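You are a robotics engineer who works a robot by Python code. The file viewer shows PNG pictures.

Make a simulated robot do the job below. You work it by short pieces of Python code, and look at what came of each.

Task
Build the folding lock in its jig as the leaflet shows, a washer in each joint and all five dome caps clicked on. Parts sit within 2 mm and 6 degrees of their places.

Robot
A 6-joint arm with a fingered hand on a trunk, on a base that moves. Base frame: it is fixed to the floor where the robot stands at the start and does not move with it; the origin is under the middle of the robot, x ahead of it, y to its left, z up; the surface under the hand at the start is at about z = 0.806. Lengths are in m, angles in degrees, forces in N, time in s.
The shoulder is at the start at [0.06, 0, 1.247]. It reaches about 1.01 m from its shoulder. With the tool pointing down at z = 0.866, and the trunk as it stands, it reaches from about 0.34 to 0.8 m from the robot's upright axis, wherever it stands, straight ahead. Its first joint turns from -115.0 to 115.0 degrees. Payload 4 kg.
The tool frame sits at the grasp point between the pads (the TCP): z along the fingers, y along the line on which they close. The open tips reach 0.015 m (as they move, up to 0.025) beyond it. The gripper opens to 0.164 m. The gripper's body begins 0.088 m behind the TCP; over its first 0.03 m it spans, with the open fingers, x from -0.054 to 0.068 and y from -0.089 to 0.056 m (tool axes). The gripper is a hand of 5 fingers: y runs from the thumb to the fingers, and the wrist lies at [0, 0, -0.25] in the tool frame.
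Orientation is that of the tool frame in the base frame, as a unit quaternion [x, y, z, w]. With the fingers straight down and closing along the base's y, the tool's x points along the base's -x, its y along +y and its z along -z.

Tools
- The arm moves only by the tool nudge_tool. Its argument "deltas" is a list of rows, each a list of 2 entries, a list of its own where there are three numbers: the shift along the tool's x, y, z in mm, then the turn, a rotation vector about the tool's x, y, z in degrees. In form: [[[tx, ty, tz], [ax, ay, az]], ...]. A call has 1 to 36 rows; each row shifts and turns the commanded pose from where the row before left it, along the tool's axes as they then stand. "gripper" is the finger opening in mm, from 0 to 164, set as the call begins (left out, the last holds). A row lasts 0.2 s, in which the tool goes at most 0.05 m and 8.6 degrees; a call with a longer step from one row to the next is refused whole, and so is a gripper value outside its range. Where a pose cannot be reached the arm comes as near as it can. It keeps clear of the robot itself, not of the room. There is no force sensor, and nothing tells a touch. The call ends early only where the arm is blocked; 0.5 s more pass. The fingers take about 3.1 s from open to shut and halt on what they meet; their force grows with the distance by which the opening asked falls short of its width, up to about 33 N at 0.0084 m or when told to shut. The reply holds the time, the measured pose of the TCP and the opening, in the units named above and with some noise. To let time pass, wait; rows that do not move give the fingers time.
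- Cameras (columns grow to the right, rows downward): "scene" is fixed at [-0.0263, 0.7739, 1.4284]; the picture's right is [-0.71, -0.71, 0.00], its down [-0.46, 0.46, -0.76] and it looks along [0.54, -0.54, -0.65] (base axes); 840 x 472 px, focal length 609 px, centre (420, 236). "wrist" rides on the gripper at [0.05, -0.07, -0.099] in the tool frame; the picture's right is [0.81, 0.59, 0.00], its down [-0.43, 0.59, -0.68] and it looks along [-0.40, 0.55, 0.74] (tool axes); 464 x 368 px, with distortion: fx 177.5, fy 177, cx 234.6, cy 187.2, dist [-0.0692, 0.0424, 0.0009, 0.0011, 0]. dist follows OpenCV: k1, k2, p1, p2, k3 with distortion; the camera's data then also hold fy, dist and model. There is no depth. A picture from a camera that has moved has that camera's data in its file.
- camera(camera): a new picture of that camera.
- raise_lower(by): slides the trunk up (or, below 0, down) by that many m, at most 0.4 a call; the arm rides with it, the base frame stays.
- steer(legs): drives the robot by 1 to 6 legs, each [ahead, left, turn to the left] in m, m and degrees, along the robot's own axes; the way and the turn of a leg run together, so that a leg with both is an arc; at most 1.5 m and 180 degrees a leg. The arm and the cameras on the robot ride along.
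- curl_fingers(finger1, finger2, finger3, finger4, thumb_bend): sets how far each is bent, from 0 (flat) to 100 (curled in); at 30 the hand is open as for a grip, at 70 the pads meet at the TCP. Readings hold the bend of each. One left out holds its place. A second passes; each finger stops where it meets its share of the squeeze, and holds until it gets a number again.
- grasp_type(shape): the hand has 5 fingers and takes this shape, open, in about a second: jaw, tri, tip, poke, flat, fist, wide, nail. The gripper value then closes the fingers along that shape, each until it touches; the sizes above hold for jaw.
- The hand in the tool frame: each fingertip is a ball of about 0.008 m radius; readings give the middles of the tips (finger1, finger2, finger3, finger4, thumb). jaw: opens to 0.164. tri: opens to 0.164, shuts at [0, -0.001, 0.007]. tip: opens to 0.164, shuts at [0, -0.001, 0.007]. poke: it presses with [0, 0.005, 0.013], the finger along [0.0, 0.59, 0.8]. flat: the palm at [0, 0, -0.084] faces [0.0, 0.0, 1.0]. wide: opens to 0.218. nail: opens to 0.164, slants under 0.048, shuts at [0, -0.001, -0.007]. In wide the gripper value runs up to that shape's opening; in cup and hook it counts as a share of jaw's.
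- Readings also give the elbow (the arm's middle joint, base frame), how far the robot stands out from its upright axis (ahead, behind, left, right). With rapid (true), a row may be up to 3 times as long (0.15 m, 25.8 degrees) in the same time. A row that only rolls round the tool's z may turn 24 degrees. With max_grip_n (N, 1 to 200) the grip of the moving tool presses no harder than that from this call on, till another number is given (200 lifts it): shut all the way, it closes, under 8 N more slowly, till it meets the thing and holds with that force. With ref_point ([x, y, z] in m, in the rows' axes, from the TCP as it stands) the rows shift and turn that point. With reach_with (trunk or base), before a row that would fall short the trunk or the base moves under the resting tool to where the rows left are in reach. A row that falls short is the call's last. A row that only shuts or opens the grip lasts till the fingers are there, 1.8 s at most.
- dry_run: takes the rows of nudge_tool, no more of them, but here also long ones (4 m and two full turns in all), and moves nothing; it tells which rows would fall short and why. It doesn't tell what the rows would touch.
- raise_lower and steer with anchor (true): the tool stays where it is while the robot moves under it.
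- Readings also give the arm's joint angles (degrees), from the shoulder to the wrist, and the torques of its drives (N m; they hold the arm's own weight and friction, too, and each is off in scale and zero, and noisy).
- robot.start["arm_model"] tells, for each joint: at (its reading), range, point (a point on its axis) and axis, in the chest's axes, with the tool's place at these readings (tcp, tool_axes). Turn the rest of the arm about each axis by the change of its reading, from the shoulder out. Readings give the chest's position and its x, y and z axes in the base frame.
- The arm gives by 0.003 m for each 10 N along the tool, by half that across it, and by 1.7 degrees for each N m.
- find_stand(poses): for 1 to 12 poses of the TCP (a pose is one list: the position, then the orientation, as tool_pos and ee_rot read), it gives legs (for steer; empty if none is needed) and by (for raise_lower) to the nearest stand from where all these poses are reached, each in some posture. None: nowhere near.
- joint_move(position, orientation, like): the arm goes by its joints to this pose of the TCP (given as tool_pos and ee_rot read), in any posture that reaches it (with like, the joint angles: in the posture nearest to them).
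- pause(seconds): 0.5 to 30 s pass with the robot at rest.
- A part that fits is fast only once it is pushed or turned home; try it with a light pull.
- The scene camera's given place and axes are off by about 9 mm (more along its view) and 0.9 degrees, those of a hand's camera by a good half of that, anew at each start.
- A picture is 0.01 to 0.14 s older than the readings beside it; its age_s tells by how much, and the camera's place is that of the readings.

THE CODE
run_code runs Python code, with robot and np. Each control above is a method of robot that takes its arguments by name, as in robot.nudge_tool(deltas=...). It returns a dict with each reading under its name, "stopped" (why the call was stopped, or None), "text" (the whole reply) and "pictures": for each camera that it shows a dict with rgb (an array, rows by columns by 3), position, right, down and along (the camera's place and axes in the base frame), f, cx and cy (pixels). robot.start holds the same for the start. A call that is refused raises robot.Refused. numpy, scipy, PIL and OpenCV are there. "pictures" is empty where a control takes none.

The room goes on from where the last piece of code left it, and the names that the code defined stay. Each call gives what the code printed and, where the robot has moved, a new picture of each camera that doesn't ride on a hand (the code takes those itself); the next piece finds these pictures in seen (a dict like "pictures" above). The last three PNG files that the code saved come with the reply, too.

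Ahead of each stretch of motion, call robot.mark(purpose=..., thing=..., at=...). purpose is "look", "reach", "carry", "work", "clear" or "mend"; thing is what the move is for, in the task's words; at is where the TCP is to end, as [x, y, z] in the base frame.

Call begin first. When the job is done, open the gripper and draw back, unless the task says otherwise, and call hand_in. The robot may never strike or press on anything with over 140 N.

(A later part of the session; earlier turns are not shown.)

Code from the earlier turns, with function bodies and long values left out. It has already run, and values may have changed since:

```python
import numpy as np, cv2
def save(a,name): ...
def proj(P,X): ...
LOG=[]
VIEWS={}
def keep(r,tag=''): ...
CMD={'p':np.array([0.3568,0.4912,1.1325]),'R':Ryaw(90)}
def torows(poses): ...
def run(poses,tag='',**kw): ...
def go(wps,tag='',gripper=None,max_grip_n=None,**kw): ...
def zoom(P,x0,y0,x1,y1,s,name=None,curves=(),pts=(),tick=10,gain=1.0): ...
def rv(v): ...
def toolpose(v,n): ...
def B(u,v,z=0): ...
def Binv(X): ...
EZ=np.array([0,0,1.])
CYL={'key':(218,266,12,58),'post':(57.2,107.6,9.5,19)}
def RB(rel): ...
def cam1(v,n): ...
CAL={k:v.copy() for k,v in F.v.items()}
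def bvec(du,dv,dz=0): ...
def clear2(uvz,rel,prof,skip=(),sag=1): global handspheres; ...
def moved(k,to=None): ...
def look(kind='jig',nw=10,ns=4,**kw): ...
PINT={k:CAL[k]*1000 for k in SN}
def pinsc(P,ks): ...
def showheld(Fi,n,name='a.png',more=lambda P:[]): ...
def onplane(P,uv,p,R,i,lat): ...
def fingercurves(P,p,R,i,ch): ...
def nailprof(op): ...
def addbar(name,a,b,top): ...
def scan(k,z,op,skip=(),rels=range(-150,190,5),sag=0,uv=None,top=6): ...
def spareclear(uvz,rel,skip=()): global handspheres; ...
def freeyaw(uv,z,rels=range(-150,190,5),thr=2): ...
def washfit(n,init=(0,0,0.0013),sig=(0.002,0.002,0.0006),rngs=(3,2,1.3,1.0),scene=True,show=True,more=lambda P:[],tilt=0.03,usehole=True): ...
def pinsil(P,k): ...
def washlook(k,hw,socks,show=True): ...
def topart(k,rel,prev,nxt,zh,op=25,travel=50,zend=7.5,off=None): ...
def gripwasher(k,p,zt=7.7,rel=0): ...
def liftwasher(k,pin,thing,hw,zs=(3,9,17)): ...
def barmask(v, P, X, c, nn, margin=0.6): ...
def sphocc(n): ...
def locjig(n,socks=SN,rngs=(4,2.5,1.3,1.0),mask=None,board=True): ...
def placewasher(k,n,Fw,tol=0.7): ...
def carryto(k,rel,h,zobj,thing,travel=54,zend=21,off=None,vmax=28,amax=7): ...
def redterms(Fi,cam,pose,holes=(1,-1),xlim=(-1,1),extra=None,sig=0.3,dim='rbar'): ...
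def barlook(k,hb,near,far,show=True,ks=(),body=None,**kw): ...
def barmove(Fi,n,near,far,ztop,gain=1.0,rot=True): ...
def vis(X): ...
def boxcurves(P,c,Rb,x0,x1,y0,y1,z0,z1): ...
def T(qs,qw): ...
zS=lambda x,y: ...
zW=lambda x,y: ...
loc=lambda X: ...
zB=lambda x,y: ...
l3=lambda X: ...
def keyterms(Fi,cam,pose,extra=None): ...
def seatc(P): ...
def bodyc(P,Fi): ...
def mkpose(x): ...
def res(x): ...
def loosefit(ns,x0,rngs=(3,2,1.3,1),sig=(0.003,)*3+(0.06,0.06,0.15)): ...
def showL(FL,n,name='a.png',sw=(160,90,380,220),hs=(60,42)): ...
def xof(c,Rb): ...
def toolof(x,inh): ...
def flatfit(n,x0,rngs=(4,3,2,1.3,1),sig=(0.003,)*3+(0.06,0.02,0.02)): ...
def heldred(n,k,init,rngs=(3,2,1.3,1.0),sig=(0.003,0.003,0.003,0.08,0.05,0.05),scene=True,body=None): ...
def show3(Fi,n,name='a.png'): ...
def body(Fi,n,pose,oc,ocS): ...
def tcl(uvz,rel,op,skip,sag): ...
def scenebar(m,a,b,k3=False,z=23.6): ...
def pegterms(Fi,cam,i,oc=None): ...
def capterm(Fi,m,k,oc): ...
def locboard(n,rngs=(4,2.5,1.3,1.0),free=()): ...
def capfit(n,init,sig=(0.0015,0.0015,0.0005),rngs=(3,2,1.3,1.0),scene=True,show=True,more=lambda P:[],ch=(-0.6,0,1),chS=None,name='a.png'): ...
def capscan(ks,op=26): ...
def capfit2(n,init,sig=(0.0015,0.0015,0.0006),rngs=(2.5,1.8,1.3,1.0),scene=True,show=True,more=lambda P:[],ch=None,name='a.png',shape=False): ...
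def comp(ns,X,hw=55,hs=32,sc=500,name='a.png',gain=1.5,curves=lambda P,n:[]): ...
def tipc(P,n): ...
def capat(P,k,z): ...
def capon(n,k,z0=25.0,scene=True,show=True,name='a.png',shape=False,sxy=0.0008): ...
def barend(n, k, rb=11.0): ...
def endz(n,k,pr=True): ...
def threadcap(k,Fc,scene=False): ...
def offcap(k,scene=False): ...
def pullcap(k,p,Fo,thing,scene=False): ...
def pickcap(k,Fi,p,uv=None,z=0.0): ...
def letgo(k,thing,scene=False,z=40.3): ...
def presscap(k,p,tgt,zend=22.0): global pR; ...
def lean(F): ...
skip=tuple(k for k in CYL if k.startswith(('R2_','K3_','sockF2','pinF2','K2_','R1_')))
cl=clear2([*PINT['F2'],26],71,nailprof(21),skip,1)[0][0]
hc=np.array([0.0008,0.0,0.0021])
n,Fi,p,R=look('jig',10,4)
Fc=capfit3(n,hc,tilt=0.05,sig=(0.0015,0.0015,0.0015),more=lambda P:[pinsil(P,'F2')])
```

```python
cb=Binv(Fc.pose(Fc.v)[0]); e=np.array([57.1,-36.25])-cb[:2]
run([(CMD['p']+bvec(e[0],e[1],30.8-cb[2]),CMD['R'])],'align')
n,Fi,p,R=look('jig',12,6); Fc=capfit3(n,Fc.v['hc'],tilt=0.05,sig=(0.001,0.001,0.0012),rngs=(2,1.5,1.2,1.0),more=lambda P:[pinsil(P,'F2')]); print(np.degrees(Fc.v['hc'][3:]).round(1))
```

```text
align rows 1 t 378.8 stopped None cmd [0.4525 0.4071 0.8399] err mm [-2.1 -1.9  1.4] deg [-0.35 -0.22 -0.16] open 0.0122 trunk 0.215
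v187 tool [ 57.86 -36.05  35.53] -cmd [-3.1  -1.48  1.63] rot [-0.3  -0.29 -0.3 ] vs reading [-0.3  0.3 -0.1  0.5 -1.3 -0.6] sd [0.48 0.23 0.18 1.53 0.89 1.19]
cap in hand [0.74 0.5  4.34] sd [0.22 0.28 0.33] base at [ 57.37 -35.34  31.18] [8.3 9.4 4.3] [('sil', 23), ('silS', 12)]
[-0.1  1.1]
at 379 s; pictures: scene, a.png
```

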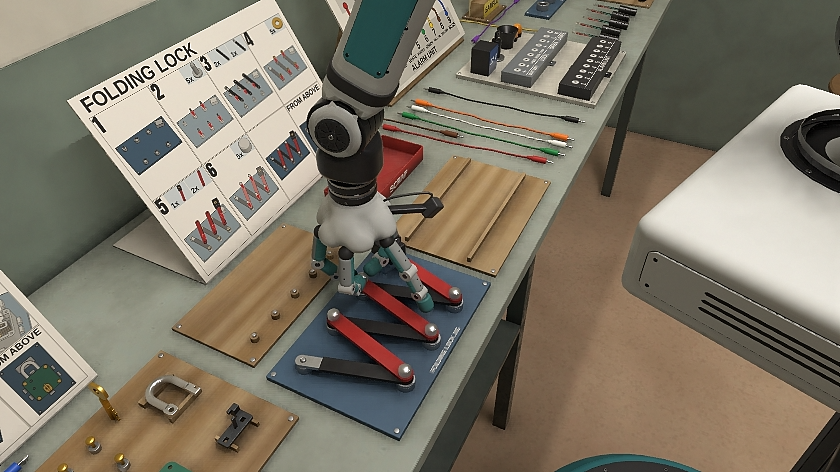

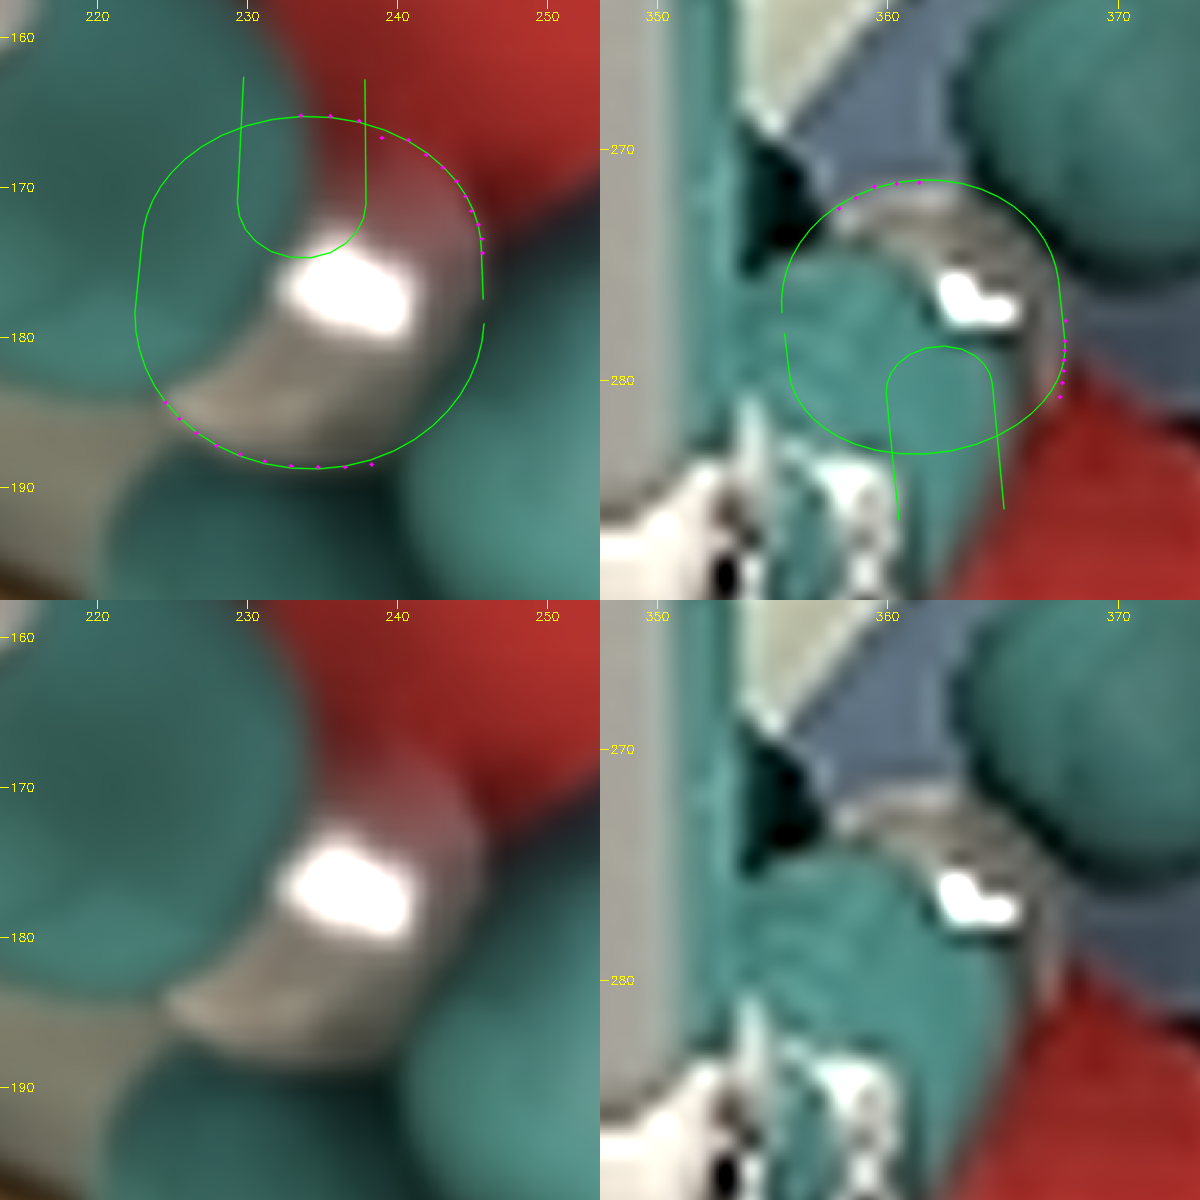

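```python
cb=Binv(Fc.pose(Fc.v)[0]); e=np.array([57.2,-36.2])-cb[:2]; p0=CMD['p'].copy()
r=run([(p0+bvec(e[0],e[1],z-cb[2]),CMD['R']) for z in (30.6,29.5,27.7,25.6)],'thread'); print(r['fingertips'],r['bend'])
n,Fi,p,R=look('jig',12,6); Fc=capfit3(n,Fc.v['hc'],tilt=0.1,sig=(0.001,0.001,0.0015),rngs=(2,1.5,1.2,1.0),more=lambda P:[pinsil(P,'F2')]); print(np.degrees(Fc.v['hc'][3:]).round(1))
```

```text
thread rows 4 t 379.8 stopped None cmd [0.4526 0.4062 0.8343] err mm [-1.6 -0.3  2.2] deg [-0.35 -0.22 -0.16] open 0.0117 trunk 0.215
[[0.0946, -0.0309, 0.002], [0.0082, 0.0107, -0.0087], [-0.007, 0.0097, -0.008], [-0.0929, -0.0301, 0.0034], [0.0, -0.013, -0.0085]] [22.0, 73.0, 73.0, 23.0, 61.0]
v188 tool [ 58.91 -37.29  30.27] -cmd [-1.82 -1.47  1.95] rot [-0.25 -0.37 -0.23] vs reading [ 0.  -1.2  0.4  0.2 -2.4  0.1] sd [0.5  0.25 0.2  1.61 0.89 1.22]
cap in hand [0.88 0.01 4.78] sd [0.23 0.33 0.4 ] base at [ 58.12 -36.99  25.48] [8.3 9.4 4.3] [('sil', 22), ('silS', 13)]
[-0.6 -3.2]
at 380 s; pictures: scene, a.png
```

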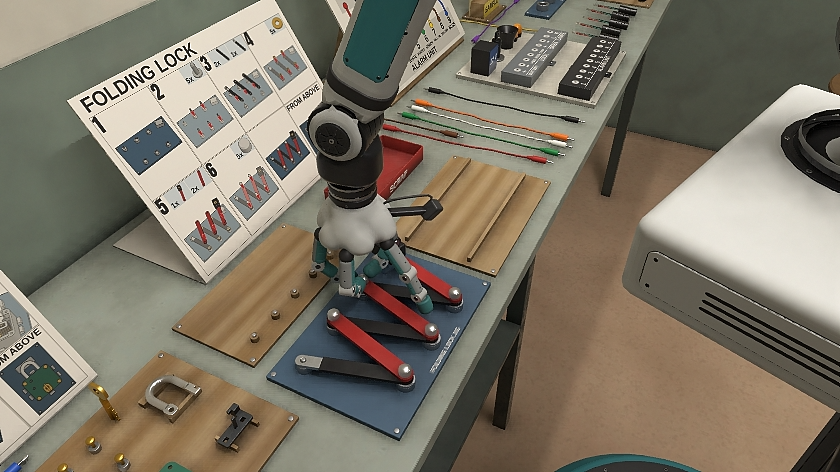

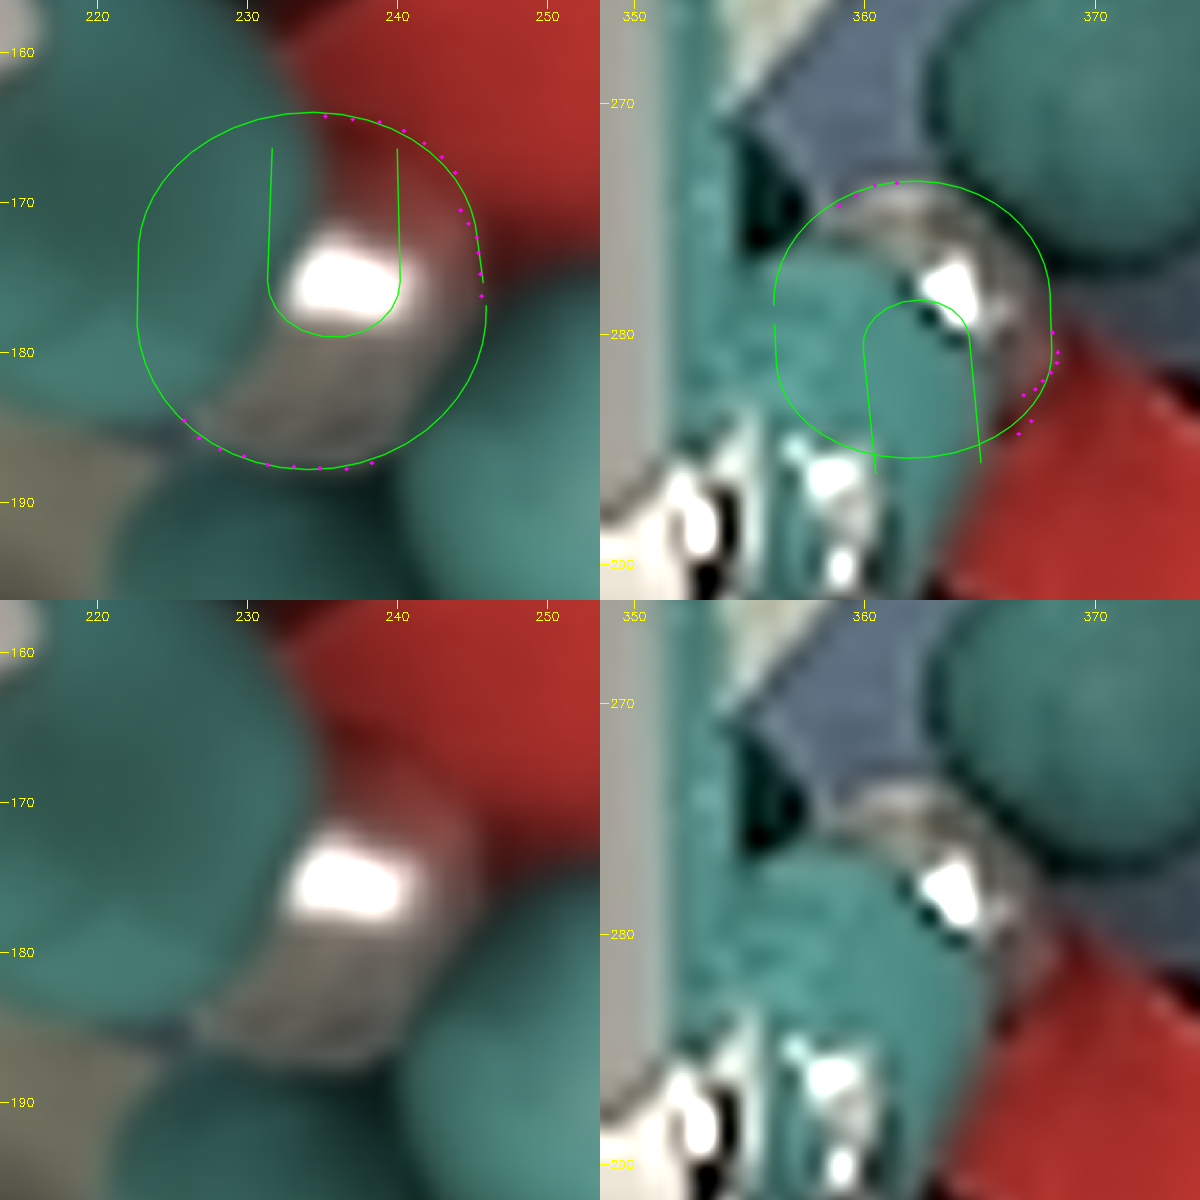

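```python
robot.mark(purpose='clear',thing='fifth dome cap',at=list(B(*PINT['F2'],76)))
p0=CMD['p'].copy(); tb=Binv(p); e=np.array(PINT['F2'])-tb[:2]
r=run([(p0,CMD['R'])]+[(p0+bvec(e[0]*a,e[1]*a,z),CMD['R']) for a,z in ((0,4),(0.5,14),(1,29),(1,41),(1,76-tb[2]))],'let go',gripper=20,max_grip_n=200)
nfree,Fi,p,R=look('jig',10,4)
for k in ('F2','F1'): lean(capon2(nfree,k,z0=26,show=k=='F2'))
robot.mark(purpose='reach',thing='fifth dome cap: poke finger to its top',at=list(B(*PINT['F2'],50)))
r=robot.grasp_type(shape='poke'); keep(r,'poke'); print(r['fingertips'],r['bend'],r['opening'],r['t'])
n,Fi,p,R=look('jig',10,4)
comp([n],B(*PINT['F2'],55),hw=150,hs=90,sc=800,name='b.png',gain=1.2)
```

```text
let go rows 6 t 382.3 stopped None cmd [0.4506 0.4068 0.88  ] err mm [-2.2 -1.7  1. ] deg [-0.35 -0.22 -0.16] open 0.0193 trunk 0.215
v189 tool [ 56.67 -35.44  75.13] -cmd [-2.52 -1.05  1.08] rot [-0.37 -0.31 -0.22] vs reading [ 0.4  0.1  0.3 -1.  -1.4 -0.2] sd [0.17 0.16 0.1  1.01 0.98 0.93]
cap on F2 [ 57.05 -36.08  25.13] sd [0.22 0.16 0.21] [8.3 9.4 4.3] [('sil', 42), ('silS', 51)]
  axis lean (u,v) deg [17.2 -4.5] [2.4 2.3]
cap on F1 [57.49 35.91 26.09] sd [0.18 0.18 0.15] [8.3 9.4 4.3] [('sil', 45), ('silS', 51)]
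  axis lean (u,v) deg [13.2  1.2] [2.1 2.3]
[[0.0239, -0.008, -0.0298], [0.014, 0.0199, -0.0317], [-0.015, 0.0198, -0.0277], [-0.0234, -0.0072, -0.0279], [-0.0001, 0.0044, 0.0033]] [75.0, 76.0, 75.0, 75.0, 84.0] 0.0 383.9
Traceback (most recent call last):
  File "code208", line 8, in <module>
    n,Fi,p,R=look('jig',10,4)
             ~~~~^^^^^^^^^^^^
  File "code51", line 13, in look
    Fi,p,R={'jig':locjig,'board':locboard,'rack':locrack}[kind](n,**kw); return n,Fi,p,R
           ~~~~~~~~~~~~~~~~~~~~~~~~~~~~~~~~~~~~~~~~~~~~~~~~~~~~^^^^^^^^
  File "code88", line 7, in locjig
    print(n,'tool',Binv(p).round(2),'-cmd',((p-r['cp'])*1000).round(2),'rot',np.degrees(Rot.from_matrix(R@r['cR'].T).as_rotvec()).round(2),'vs reading',(Fi.v[n]*1000).round(1),'sd',(Fi.sd[n]*1000).round(2))
                                               ~^^^^^^
KeyError: 'cp'
at 384 s; pictures: scene, a.png
```

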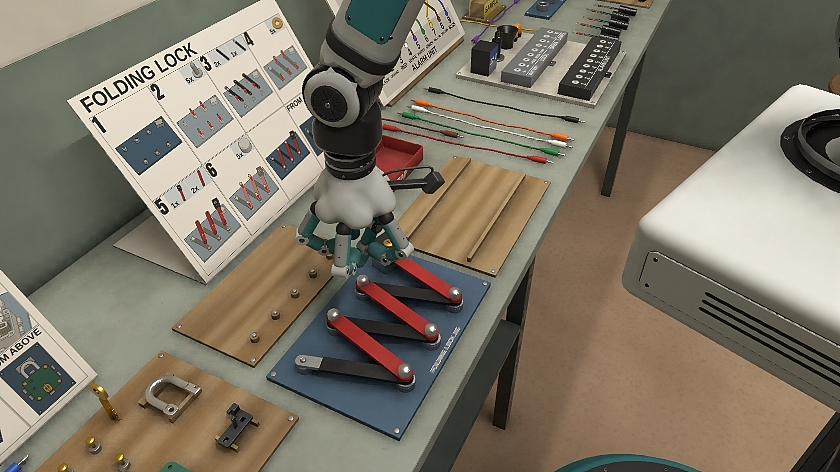

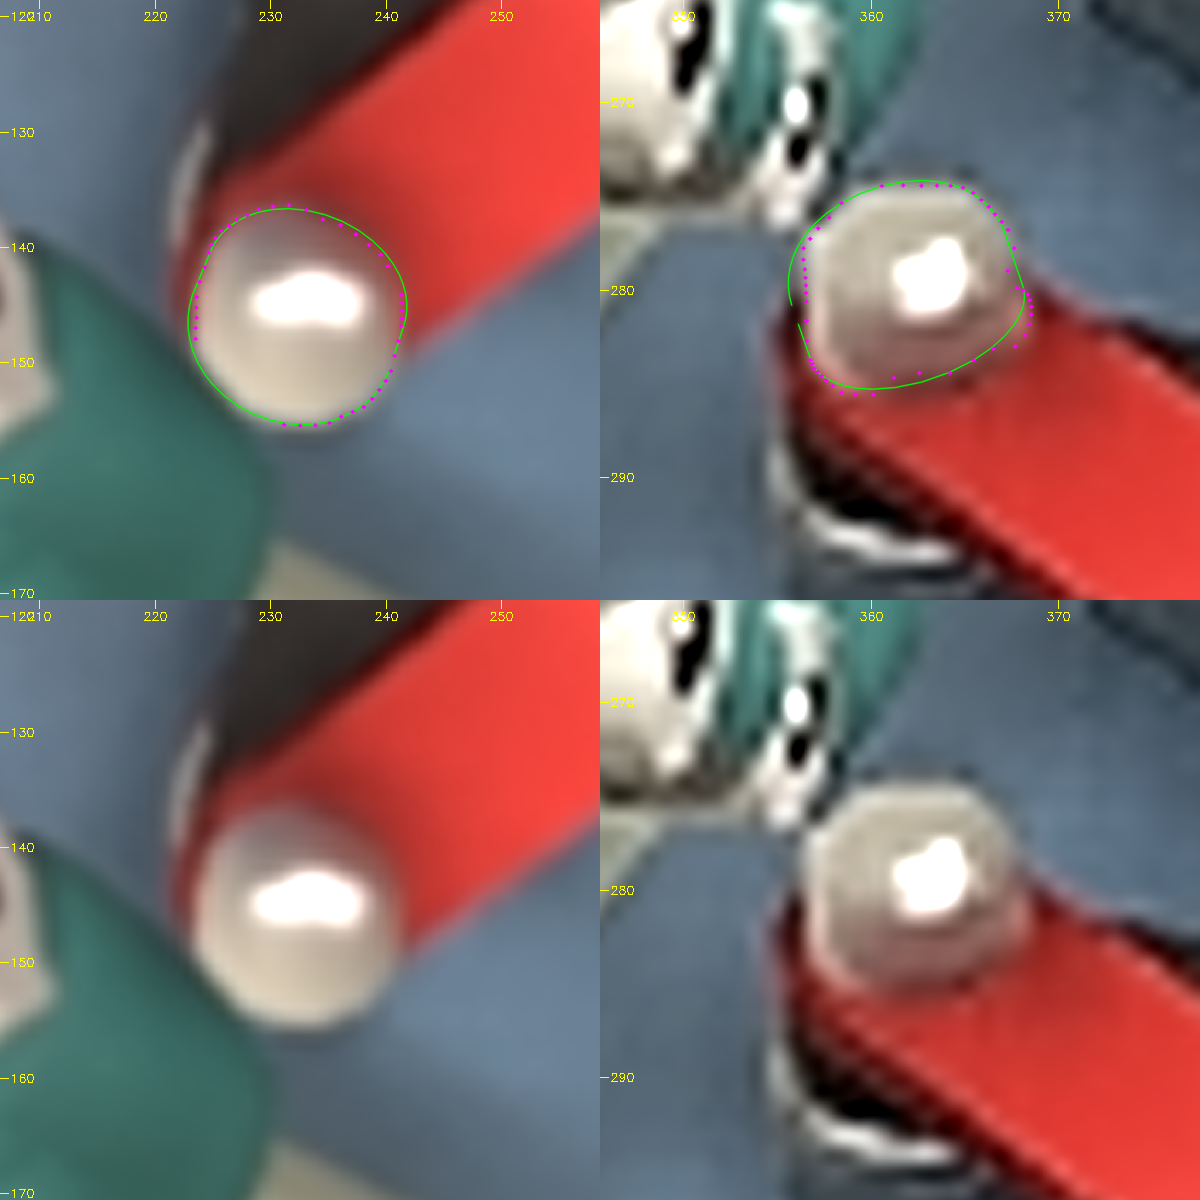

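```python
LOG[-1]['cp']=CMD['p'].copy(); LOG[-1]['cR']=CMD['R'].copy()
n,Fi,p,R=look('jig',10,4)
rr=robot.camera(camera='wrist'); print(rr.get('fingertips'),rr.get('bend'),rr.get('t'))
def ball(P,n,i=4,r=0.008):
    p,R=toolpose(CAL,n); c=p+R@np.array(VIEWS[n]['r']['fingertips'][i]); d=c-P['position']; d/=np.linalg.norm(d); e1=np.cross(d,EZ); e1/=np.linalg.norm(e1); e2=np.cross(d,e1); a=np.linspace(0,2*np.pi,30)
    return proj(P,c+r*(np.outer(np.cos(a),e1)+np.outer(np.sin(a),e2)))
out=[]
for cam,h in ((n,70),('S'+n,45)):
    P=cam1(CAL,cam); q=np.round(proj(P,B(*PINT['F2'],62))[0]); out.append(cv2.resize(zoom(P,q[0]-h,q[1]-h,q[0]+h,q[1]+h,800/2/h,gain=1.3,curves=[ball(P,n)]),(800,800)))
save(np.hstack(out),'a.png')
```

```text
v191 tool [ 56.75 -35.46  75.03] -cmd [-2.44 -1.04  0.98] rot [-0.35 -0.31 -0.23] vs reading [ 0.4  0.1  0.2 -0.8 -1.3 -0.3] sd [0.1  0.08 0.07 0.63 0.57 0.34]
None None None
at 384 s; pictures: a.png
```

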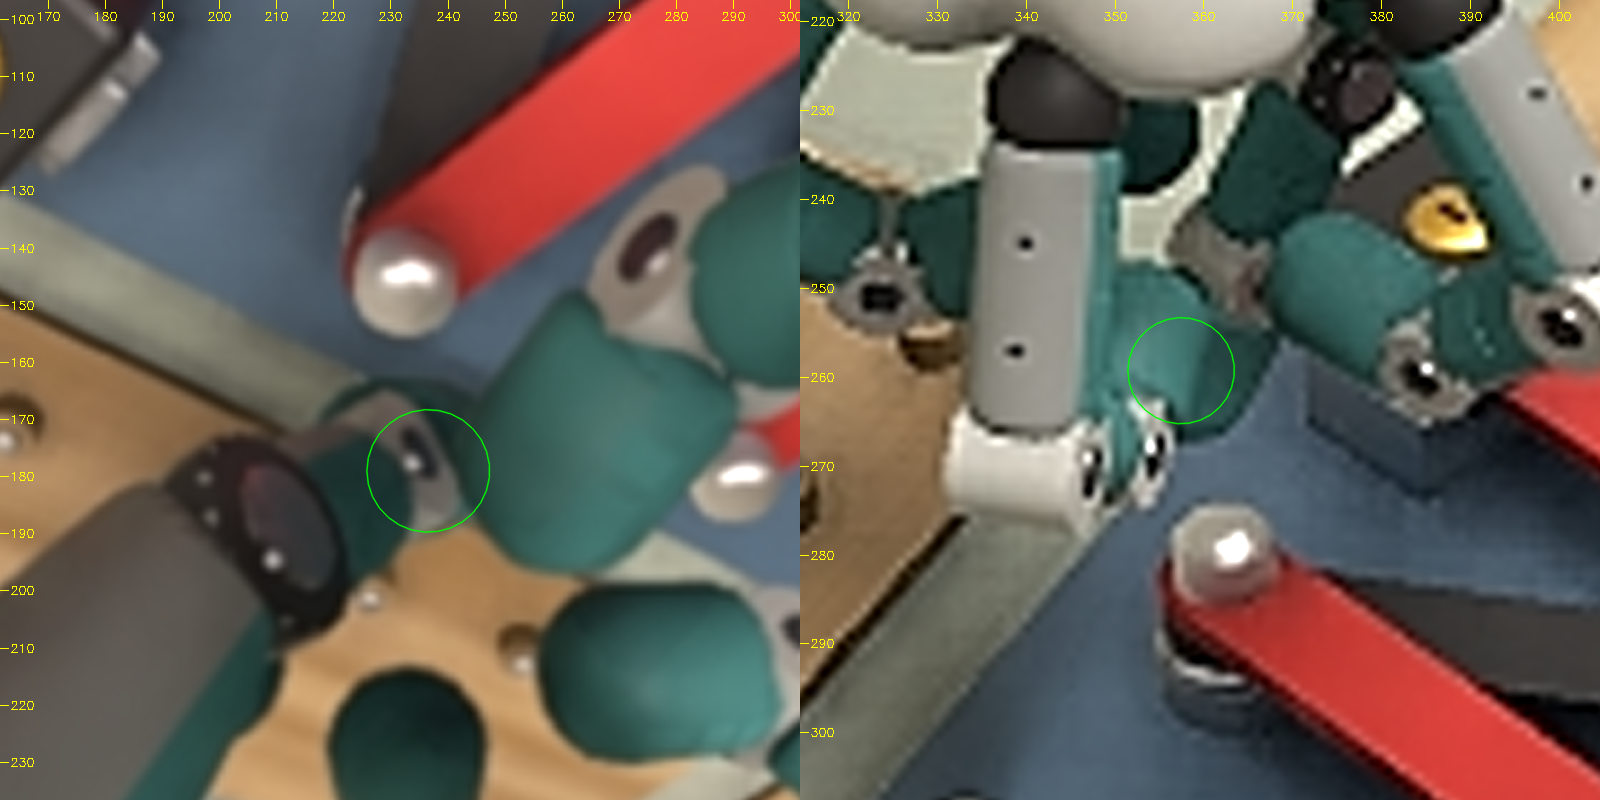

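```python
tb=Binv(p); tgt=B(*PINT['F2'],56)-R@np.array([0,0.0003,0]); d=tgt-p
r=go([(CMD['p']+d,None)],'hover',vmax=10,amax=6); print(r['fingertips'],r['bend'])
n,Fi,p,R=look('jig',10,4); print('ball',Binv(p+R@np.array(r['fingertips'][4])).round(2))
def showball(n,k,z=40):
    out=[]
    for cam,h in ((n,40),('S'+n,26)):
        P=cam1(CAL,cam); q=np.round(proj(P,B(*PINT[k],z))[0]); out.append(cv2.resize(zoom(P,q[0]-h,q[1]-h,q[0]+h,q[1]+h,700/2/h,gain=1.4,curves=[ball(P,n),capat(P,k,24.5)]),(700,700)))
    save(np.hstack(out),'a.png')
showball(n,'F2')
```

```text
hover rows 3 t 384.9 stopped None cmd [0.4512 0.4061 0.861 ] err mm [-2.3 -1.1  0.2] deg [-0.35 -0.22 -0.16] open 0.0 trunk 0.215
[[0.0253, -0.0094, -0.0315], [0.0159, 0.0221, -0.0326], [-0.0156, 0.0228, -0.032], [-0.026, -0.0081, -0.03], [-0.0002, 0.0004, 0.007]] [75.0, 76.0, 75.0, 75.0, 82.0]
v192 tool [ 57.36 -36.11  56.1 ] -cmd [-2.26 -0.73  1.08] rot [-0.4 -0.3 -0.2] vs reading [-0.1  0.1  0.8 -2.1 -1.9  0.7] sd [0.12 0.08 0.07 0.59 0.54 0.4 ]
ball [ 57.71 -35.87  49.1 ]
at 385 s; pictures: scene, a.png
```

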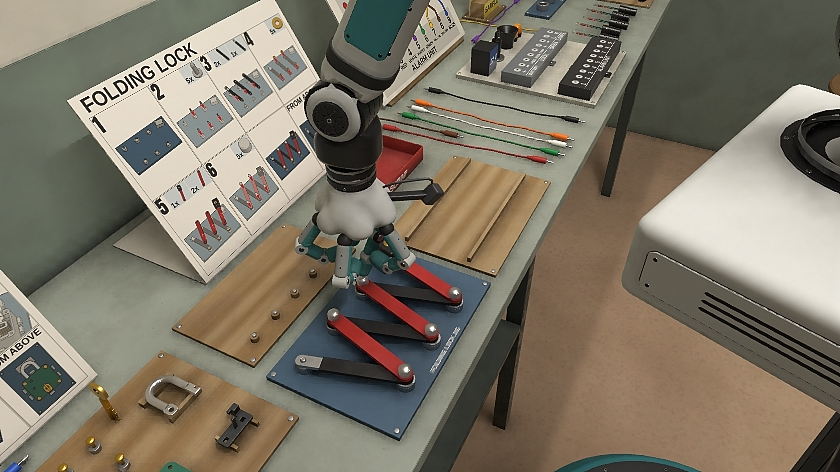

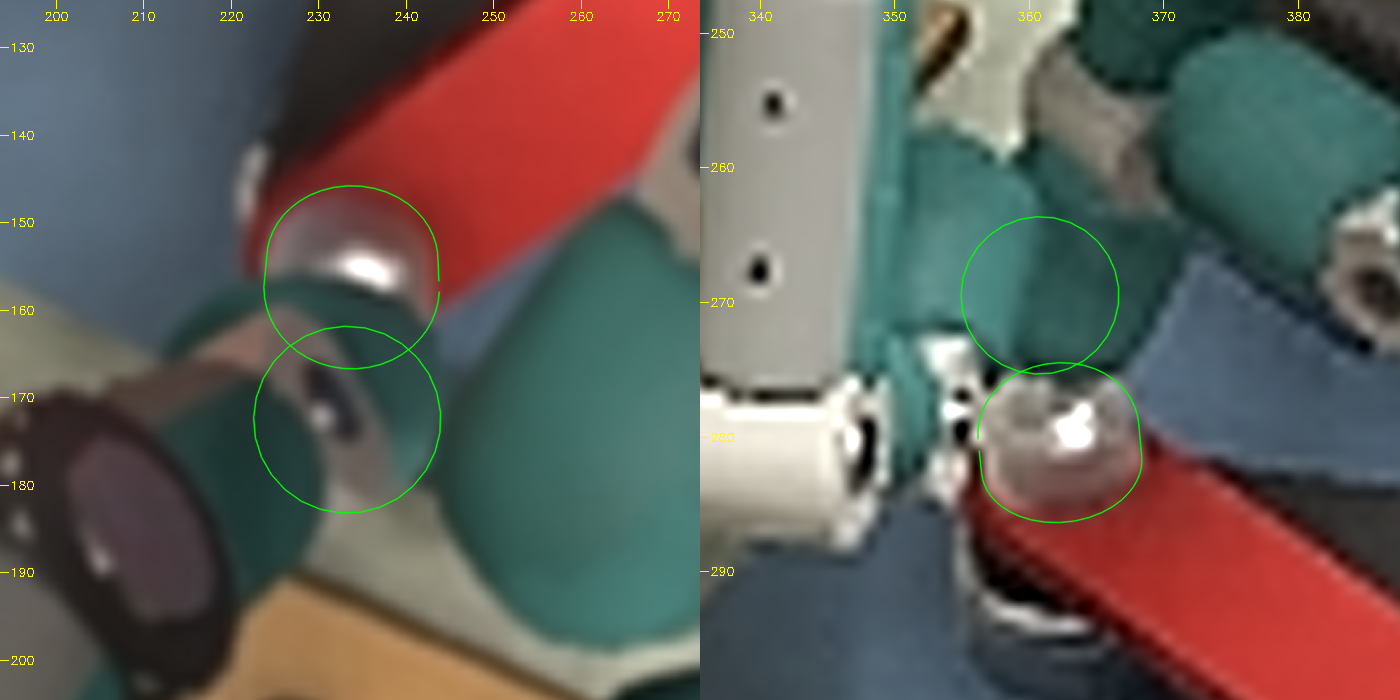

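```python
robot.mark(purpose='work',thing='fifth dome cap: press on its top till it clicks',at=list(B(*PINT['F2'],48)))
tq0=LOG[-1]['joint torques']; nh=n
pR=CMD['p']+bvec(-0.2,0.3,0)
r=run([(pR+bvec(0,0,-z),CMD['R']) for z in (2.5,5,8,12,16,19)],'press'); print(r['fingertips'][4],r['bend'],tq0,r['joint torques'])
n,Fi,p,R=look('jig',6,3); print('ball',Binv(p+R@np.array(r['fingertips'][4])).round(2)); showball(n,'F2',34)
```

```text
press rows 6 t 386.5 stopped None cmd [0.4509 0.4063 0.842 ] err mm [-1.2 -0.4  3.5] deg [-0.12 -0.34 -0.39] open 0.0 trunk 0.215
[-0.0001, 0.0084, 0.0019] [75.0, 76.0, 75.0, 75.0, 86.0] [1.07, -22.49, -0.35, -7.31, -0.1, -0.11, -0.1] [2.37, -17.63, -0.3, -5.0, -0.2, 0.27, -0.14]
v193 tool [ 57.92 -35.17  40.15] -cmd [-1.75  0.1   4.12] rot [-0.3  -0.54 -0.17] vs reading [-0.4  0.2  0.7 -3.5 -2.9  2.1] sd [0.13 0.09 0.09 0.76 0.54 0.46]
ball [ 61.07 -27.4   38.21]
at 386 s; pictures: scene, a.png
```

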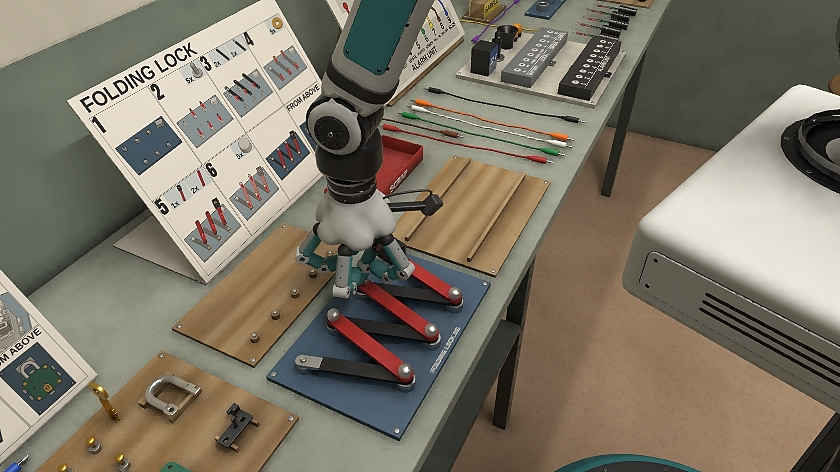

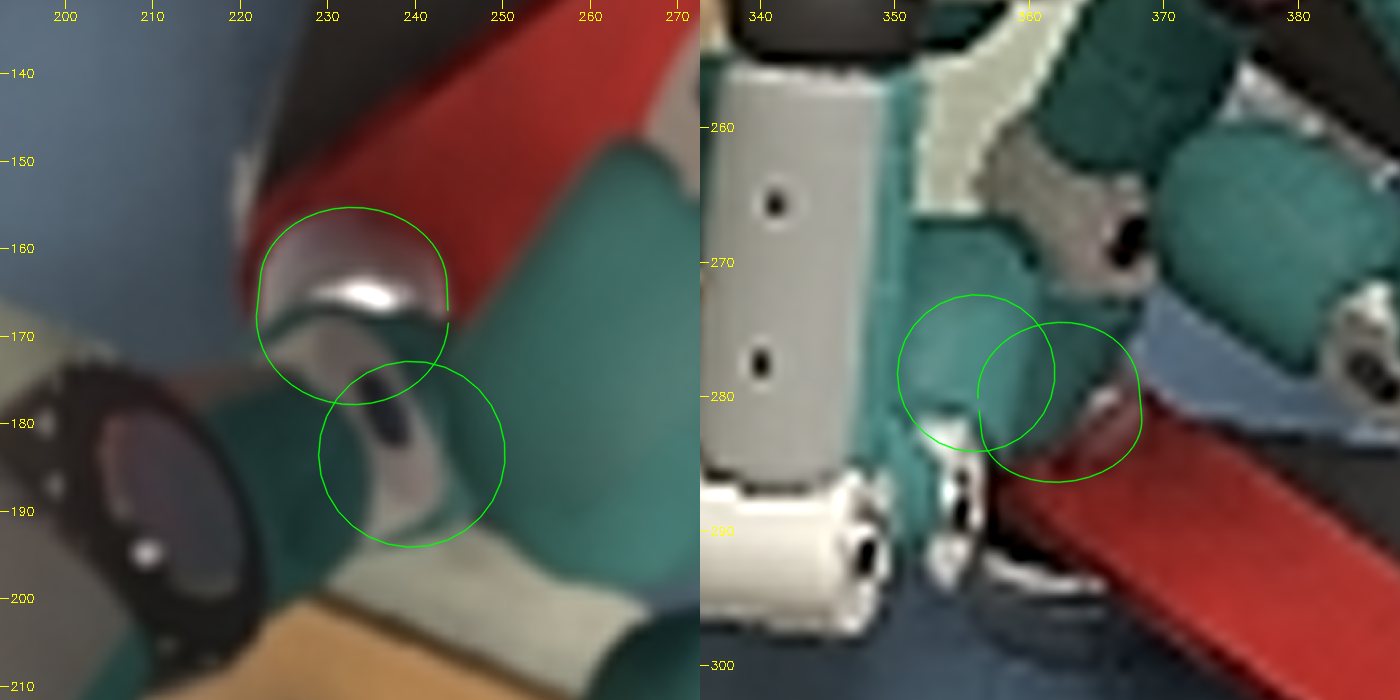

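```python
P=cam1(CAL,'Sv191'); p1,R1=toolpose(CAL,'v191')
er=np.array([np.sin(np.radians(36)),np.cos(np.radians(36)),0])
best=min(((np.linalg.norm(proj(P,p1+R1@(er*r_+[0,0,z_]))[0]-[340,269.5]),r_,z_) for r_ in np.arange(0.05,0.085,0.001) for z_ in np.arange(-0.06,0,0.001))); print('f2 joint',np.round(best,3))
def RT(rel,t): return RB(rel)@rv(np.radians([t,0,0]))
Rp=RT(25,33); print('finger dir',(Rp@[0,0.59,0.8]).round(2))
TIP=np.array([0,0.0004,0.007])
def posefor(k,z,Rp,off=np.zeros(3)): return B(*PINT[k],z)-Rp@TIP-off
for k in ('F2','F1'):
    pp=posefor(k,42,Rp)
    for az in (36,-36,108,-108):
        e_=np.array([np.sin(np.radians(az)),np.cos(np.radians(az)),0]); print(k,az,Binv(pp+Rp@(e_*best[1]+[0,0,best[2]])).round(0),Binv(pp+Rp@(e_*0.045+[0,0,-0.088])).round(0))
    print('wrist',Binv(pp+Rp@[0,0,-0.25]).round(0))
poses=[(posefor('F2',55,RB(69)),RB(69)),(posefor('F2',50,Rp),Rp),(posefor('F2',25,Rp),Rp),(posefor('F1',55,Rp),Rp),(posefor('F1',25,Rp),Rp)]
print(robot.dry_run(deltas=torows(poses))['text'][:600])
```

```text
f2 joint [ 0.186  0.073 -0.045]
finger dir [ 0.04  0.04 -0.99]
F2 36 [109.  35.  54.] [120.  22. 102.]
F2 -36 [146. -42.  54.] [143. -26. 102.]
F2 108 [36. 31. 98.] [ 75.  19. 129.]
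F2 -108 [ 95. -95.  98.] [111. -58. 129.]
wrist [184.  23. 258.]
F1 36 [110. 107.  54.] [120.  94. 102.]
F1 -36 [146.  30.  54.] [143.  46. 102.]
F1 108 [ 36. 103.  98.] [ 75.  91. 129.]
F1 -108 [ 95. -23.  98.] [111.  14. 129.]
wrist [184.  95. 258.]
every row is in reach
fingertips at the last pose, as now bent (base frame): [[0.417, 0.5, 0.869], [0.443, 0.51, 0.852], [0.464, 0.487, 0.852], [0.452, 0.462, 0.868], [0.432, 0.479, 0.832]]
at 386 s; pictures: scene
```

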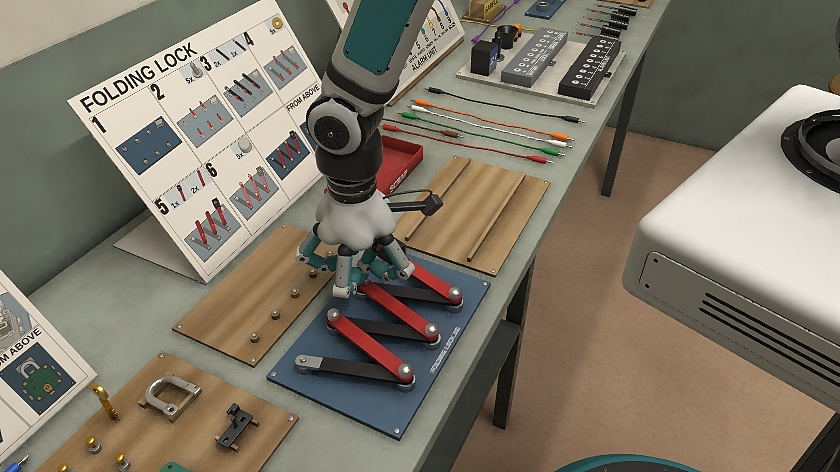

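```python
robot.mark(purpose='mend',thing='fifth dome cap: thumb upright over its top',at=list(posefor('F2',50,Rp)))
OFFP=bvec(-2.3,-0.7,1.2)
r=go([(posefor('F2',54,RB(69),OFFP),None),(posefor('F2',57,Rp,OFFP),Rp),(posefor('F2',50,Rp,OFFP),None)],'tilt',vmax=22,amax=8,blend=0.004); print(r['fingertips'][4],r['bend'],r['joint torques'])
n,Fi,p,R=look('jig',10,4); print('ball',Binv(p+R@np.array(r['fingertips'][4])).round(2)); showball(n,'F2',38)
comp([n],B(*PINT['F2'],30),hw=150,hs=90,sc=700,name='b.png',gain=1.2)
```

```text
tilt rows 11 t 389.2 stopped None cmd [0.4533 0.4091 0.8609] err mm [-2.2 -2.   1. ] deg [-0.08 -0.21 -0.37] open 0.0 trunk 0.215
[0.0007, -0.0005, 0.0054] [75.0, 76.0, 75.0, 75.0, 84.0] [1.56, -26.45, -0.27, -8.76, -0.18, 0.55, -0.17]
v194 tool [ 60.23 -33.55  56.54] -cmd [-2.42 -0.43  1.65] rot [-0.17 -0.29 -0.31] vs reading [-0.6  1.   0.8 -1.   0.3  1.6] sd [0.08 0.12 0.12 1.05 0.7  0.45]
ball [ 56.9  -34.33  52.27]
at 389 s; pictures: scene, a.png, b.png
```

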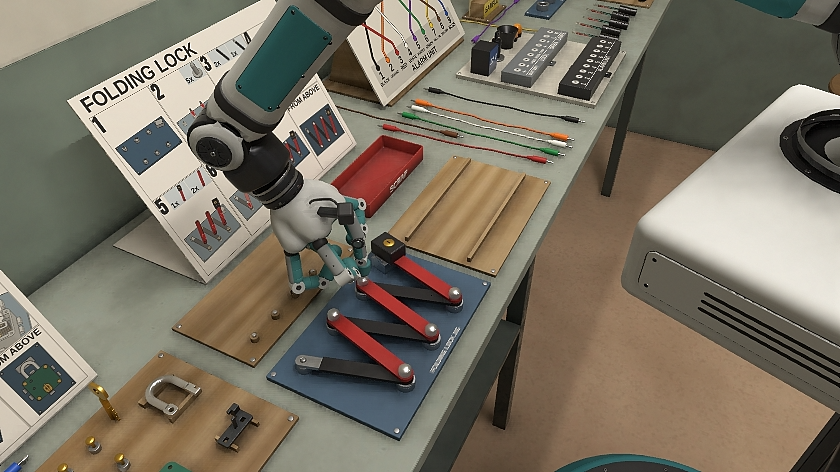

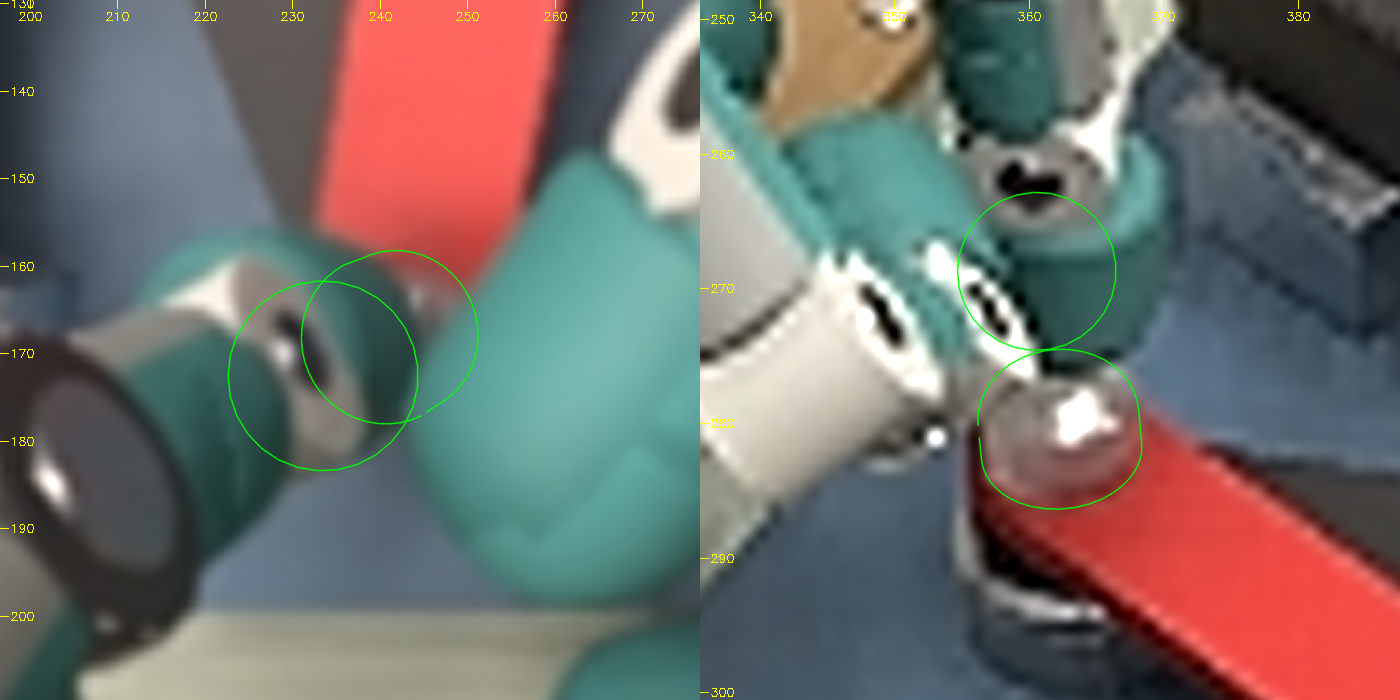

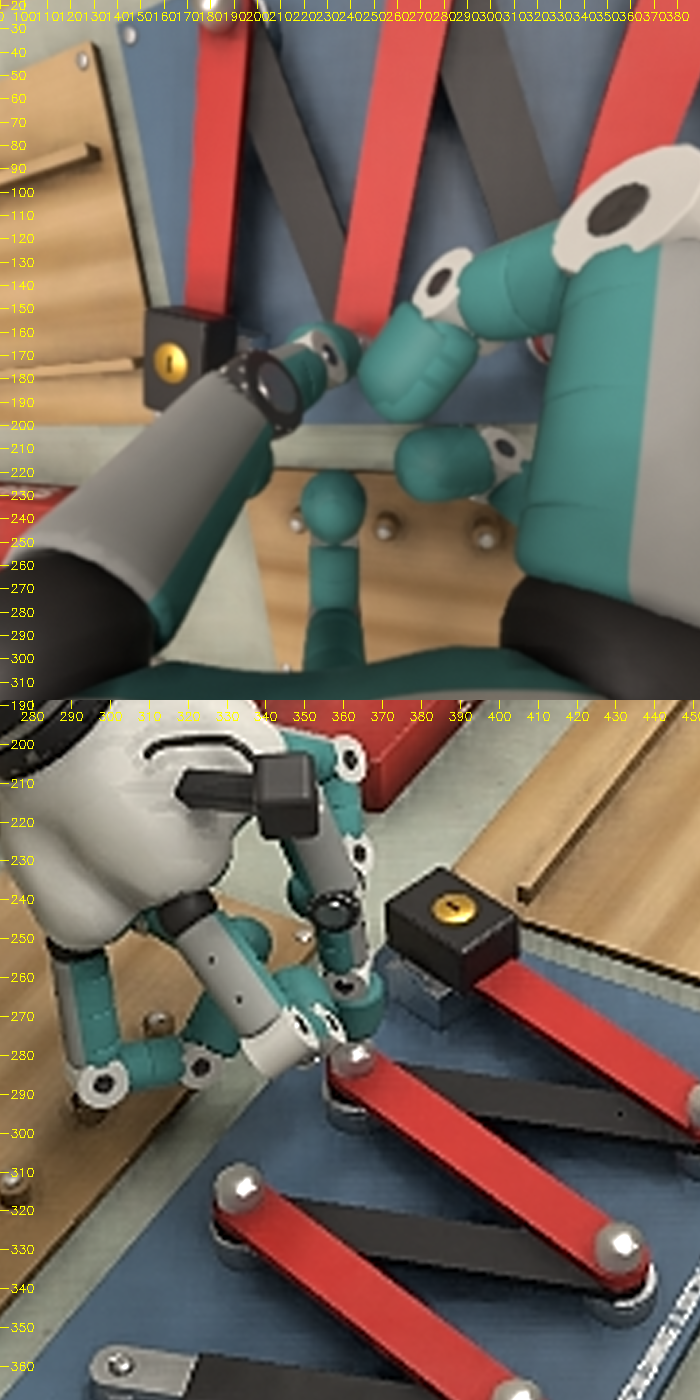

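```python
robot.mark(purpose='work',thing='fifth dome cap: press on its top till it clicks',at=list(posefor('F2',41,Rp)))
tq0=LOG[-1]['joint torques']; nh=n; H=np.array([np.cos(np.radians(25)),np.sin(np.radians(25))])
pR=CMD['p']+bvec(0.6,-0.5,0)
def pz(z,z0=7.3): a=-0.15*max(0,z-z0); return (pR+bvec(a*H[0],a*H[1],-z),CMD['R'])
r=run([pz(z) for z in (3,6,8.5,11,14,17,19.5)],'press'); print(r['fingertips'][4],r['bend'],tq0,r['joint torques'])
n,Fi,p,R=look('jig',6,3); print('ball',Binv(p+R@np.array(r['fingertips'][4])).round(2)); showball(n,'F2',34)
```

```text
press rows 7 t 391.1 stopped None cmd [0.4527 0.4076 0.8414] err mm [-0.3  0.   7.9] deg [-0.18 -0.17 -0.35] open 0.0 trunk 0.215
[0.0, -0.0023, 0.009] [75.0, 76.0, 75.0, 75.0, 82.0] [1.56, -26.45, -0.27, -8.76, -0.18, 0.55, -0.17] [1.45, -17.07, -0.39, -5.88, 0.11, -2.16, -0.12]
v195 tool [ 60.83 -34.8   43.23] -cmd [-0.86  0.11  7.84] rot [-0.2  -0.22 -0.29] vs reading [-0.3  0.2  0.6 -1.2 -0.   1.2] sd [0.08 0.11 0.15 1.36 0.67 0.49]
ball [ 54.63 -37.67  36.93]
at 391 s; pictures: scene, a.png
```

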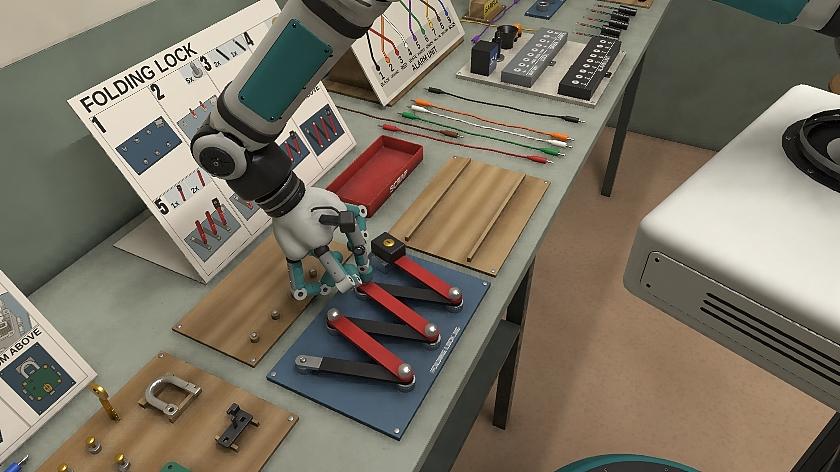

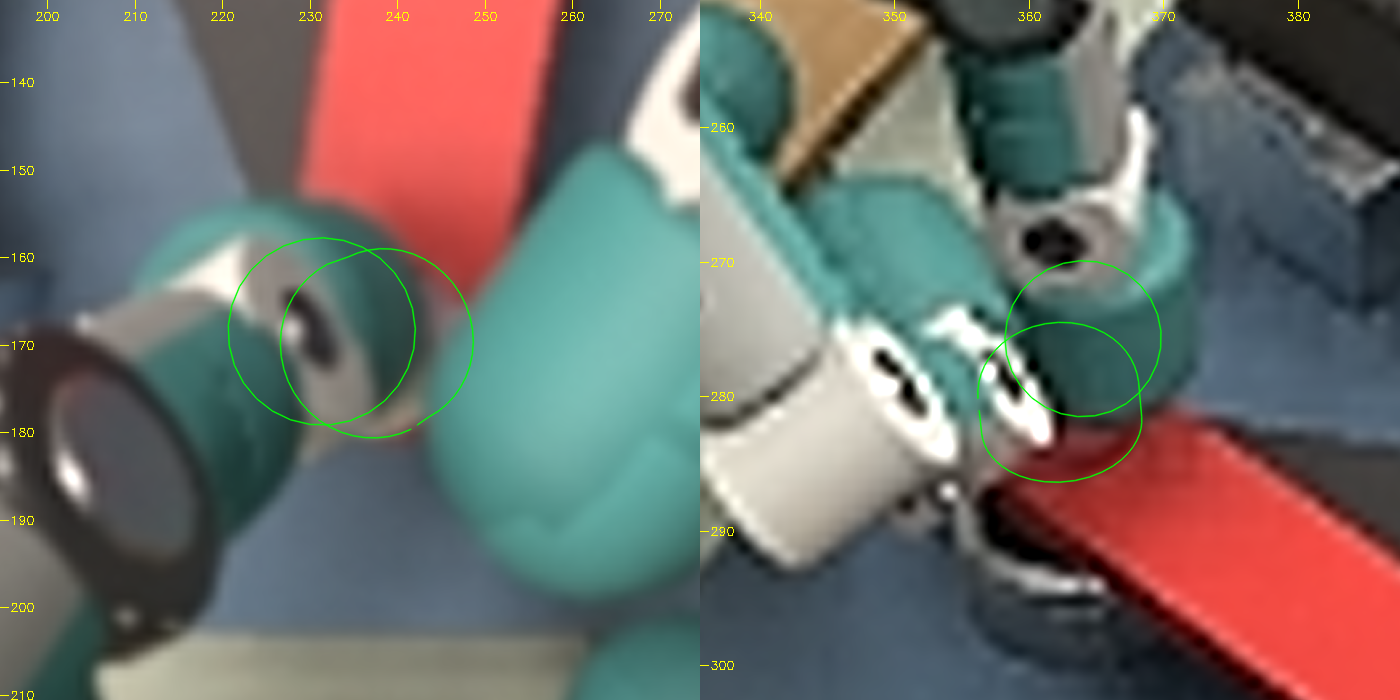

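```python
p0=CMD['p'].copy()
r=run([(p0+bvec(0.9*f*H[0],0.9*f*H[1]+0.3*f,-4.5*f),CMD['R']) for f in (0.5,1)],'press2'); print(r['fingertips'][4],r['bend'],r['joint torques'])
n,Fi,p,R=look('jig',6,3); print('ball',Binv(p+R@np.array(r['fingertips'][4])).round(2)); showball(n,'F2',34)
```

```text
press2 rows 2 t 392.0 stopped None cmd [0.4532 0.4085 0.8369] err mm [-0.5 -0.8 12.1] deg [-0.23  0.01 -0.27] open 0.0 trunk 0.215
[0.0003, -0.0029, 0.0077] [75.0, 76.0, 75.0, 75.0, 83.0] [1.3, -14.1, -0.42, -5.82, 0.36, -3.62, -0.13]
v196 tool [ 61.85 -34.37  42.79] -cmd [-0.58 -0.06 11.91] rot [-0.27 -0.16 -0.3 ] vs reading [ 0.6  0.3  0.4 -0.8 -0.9  0.9] sd [0.08 0.11 0.15 1.37 0.67 0.49]
ball [ 55.71 -36.88  37.92]
at 392 s; pictures: scene, a.png
```

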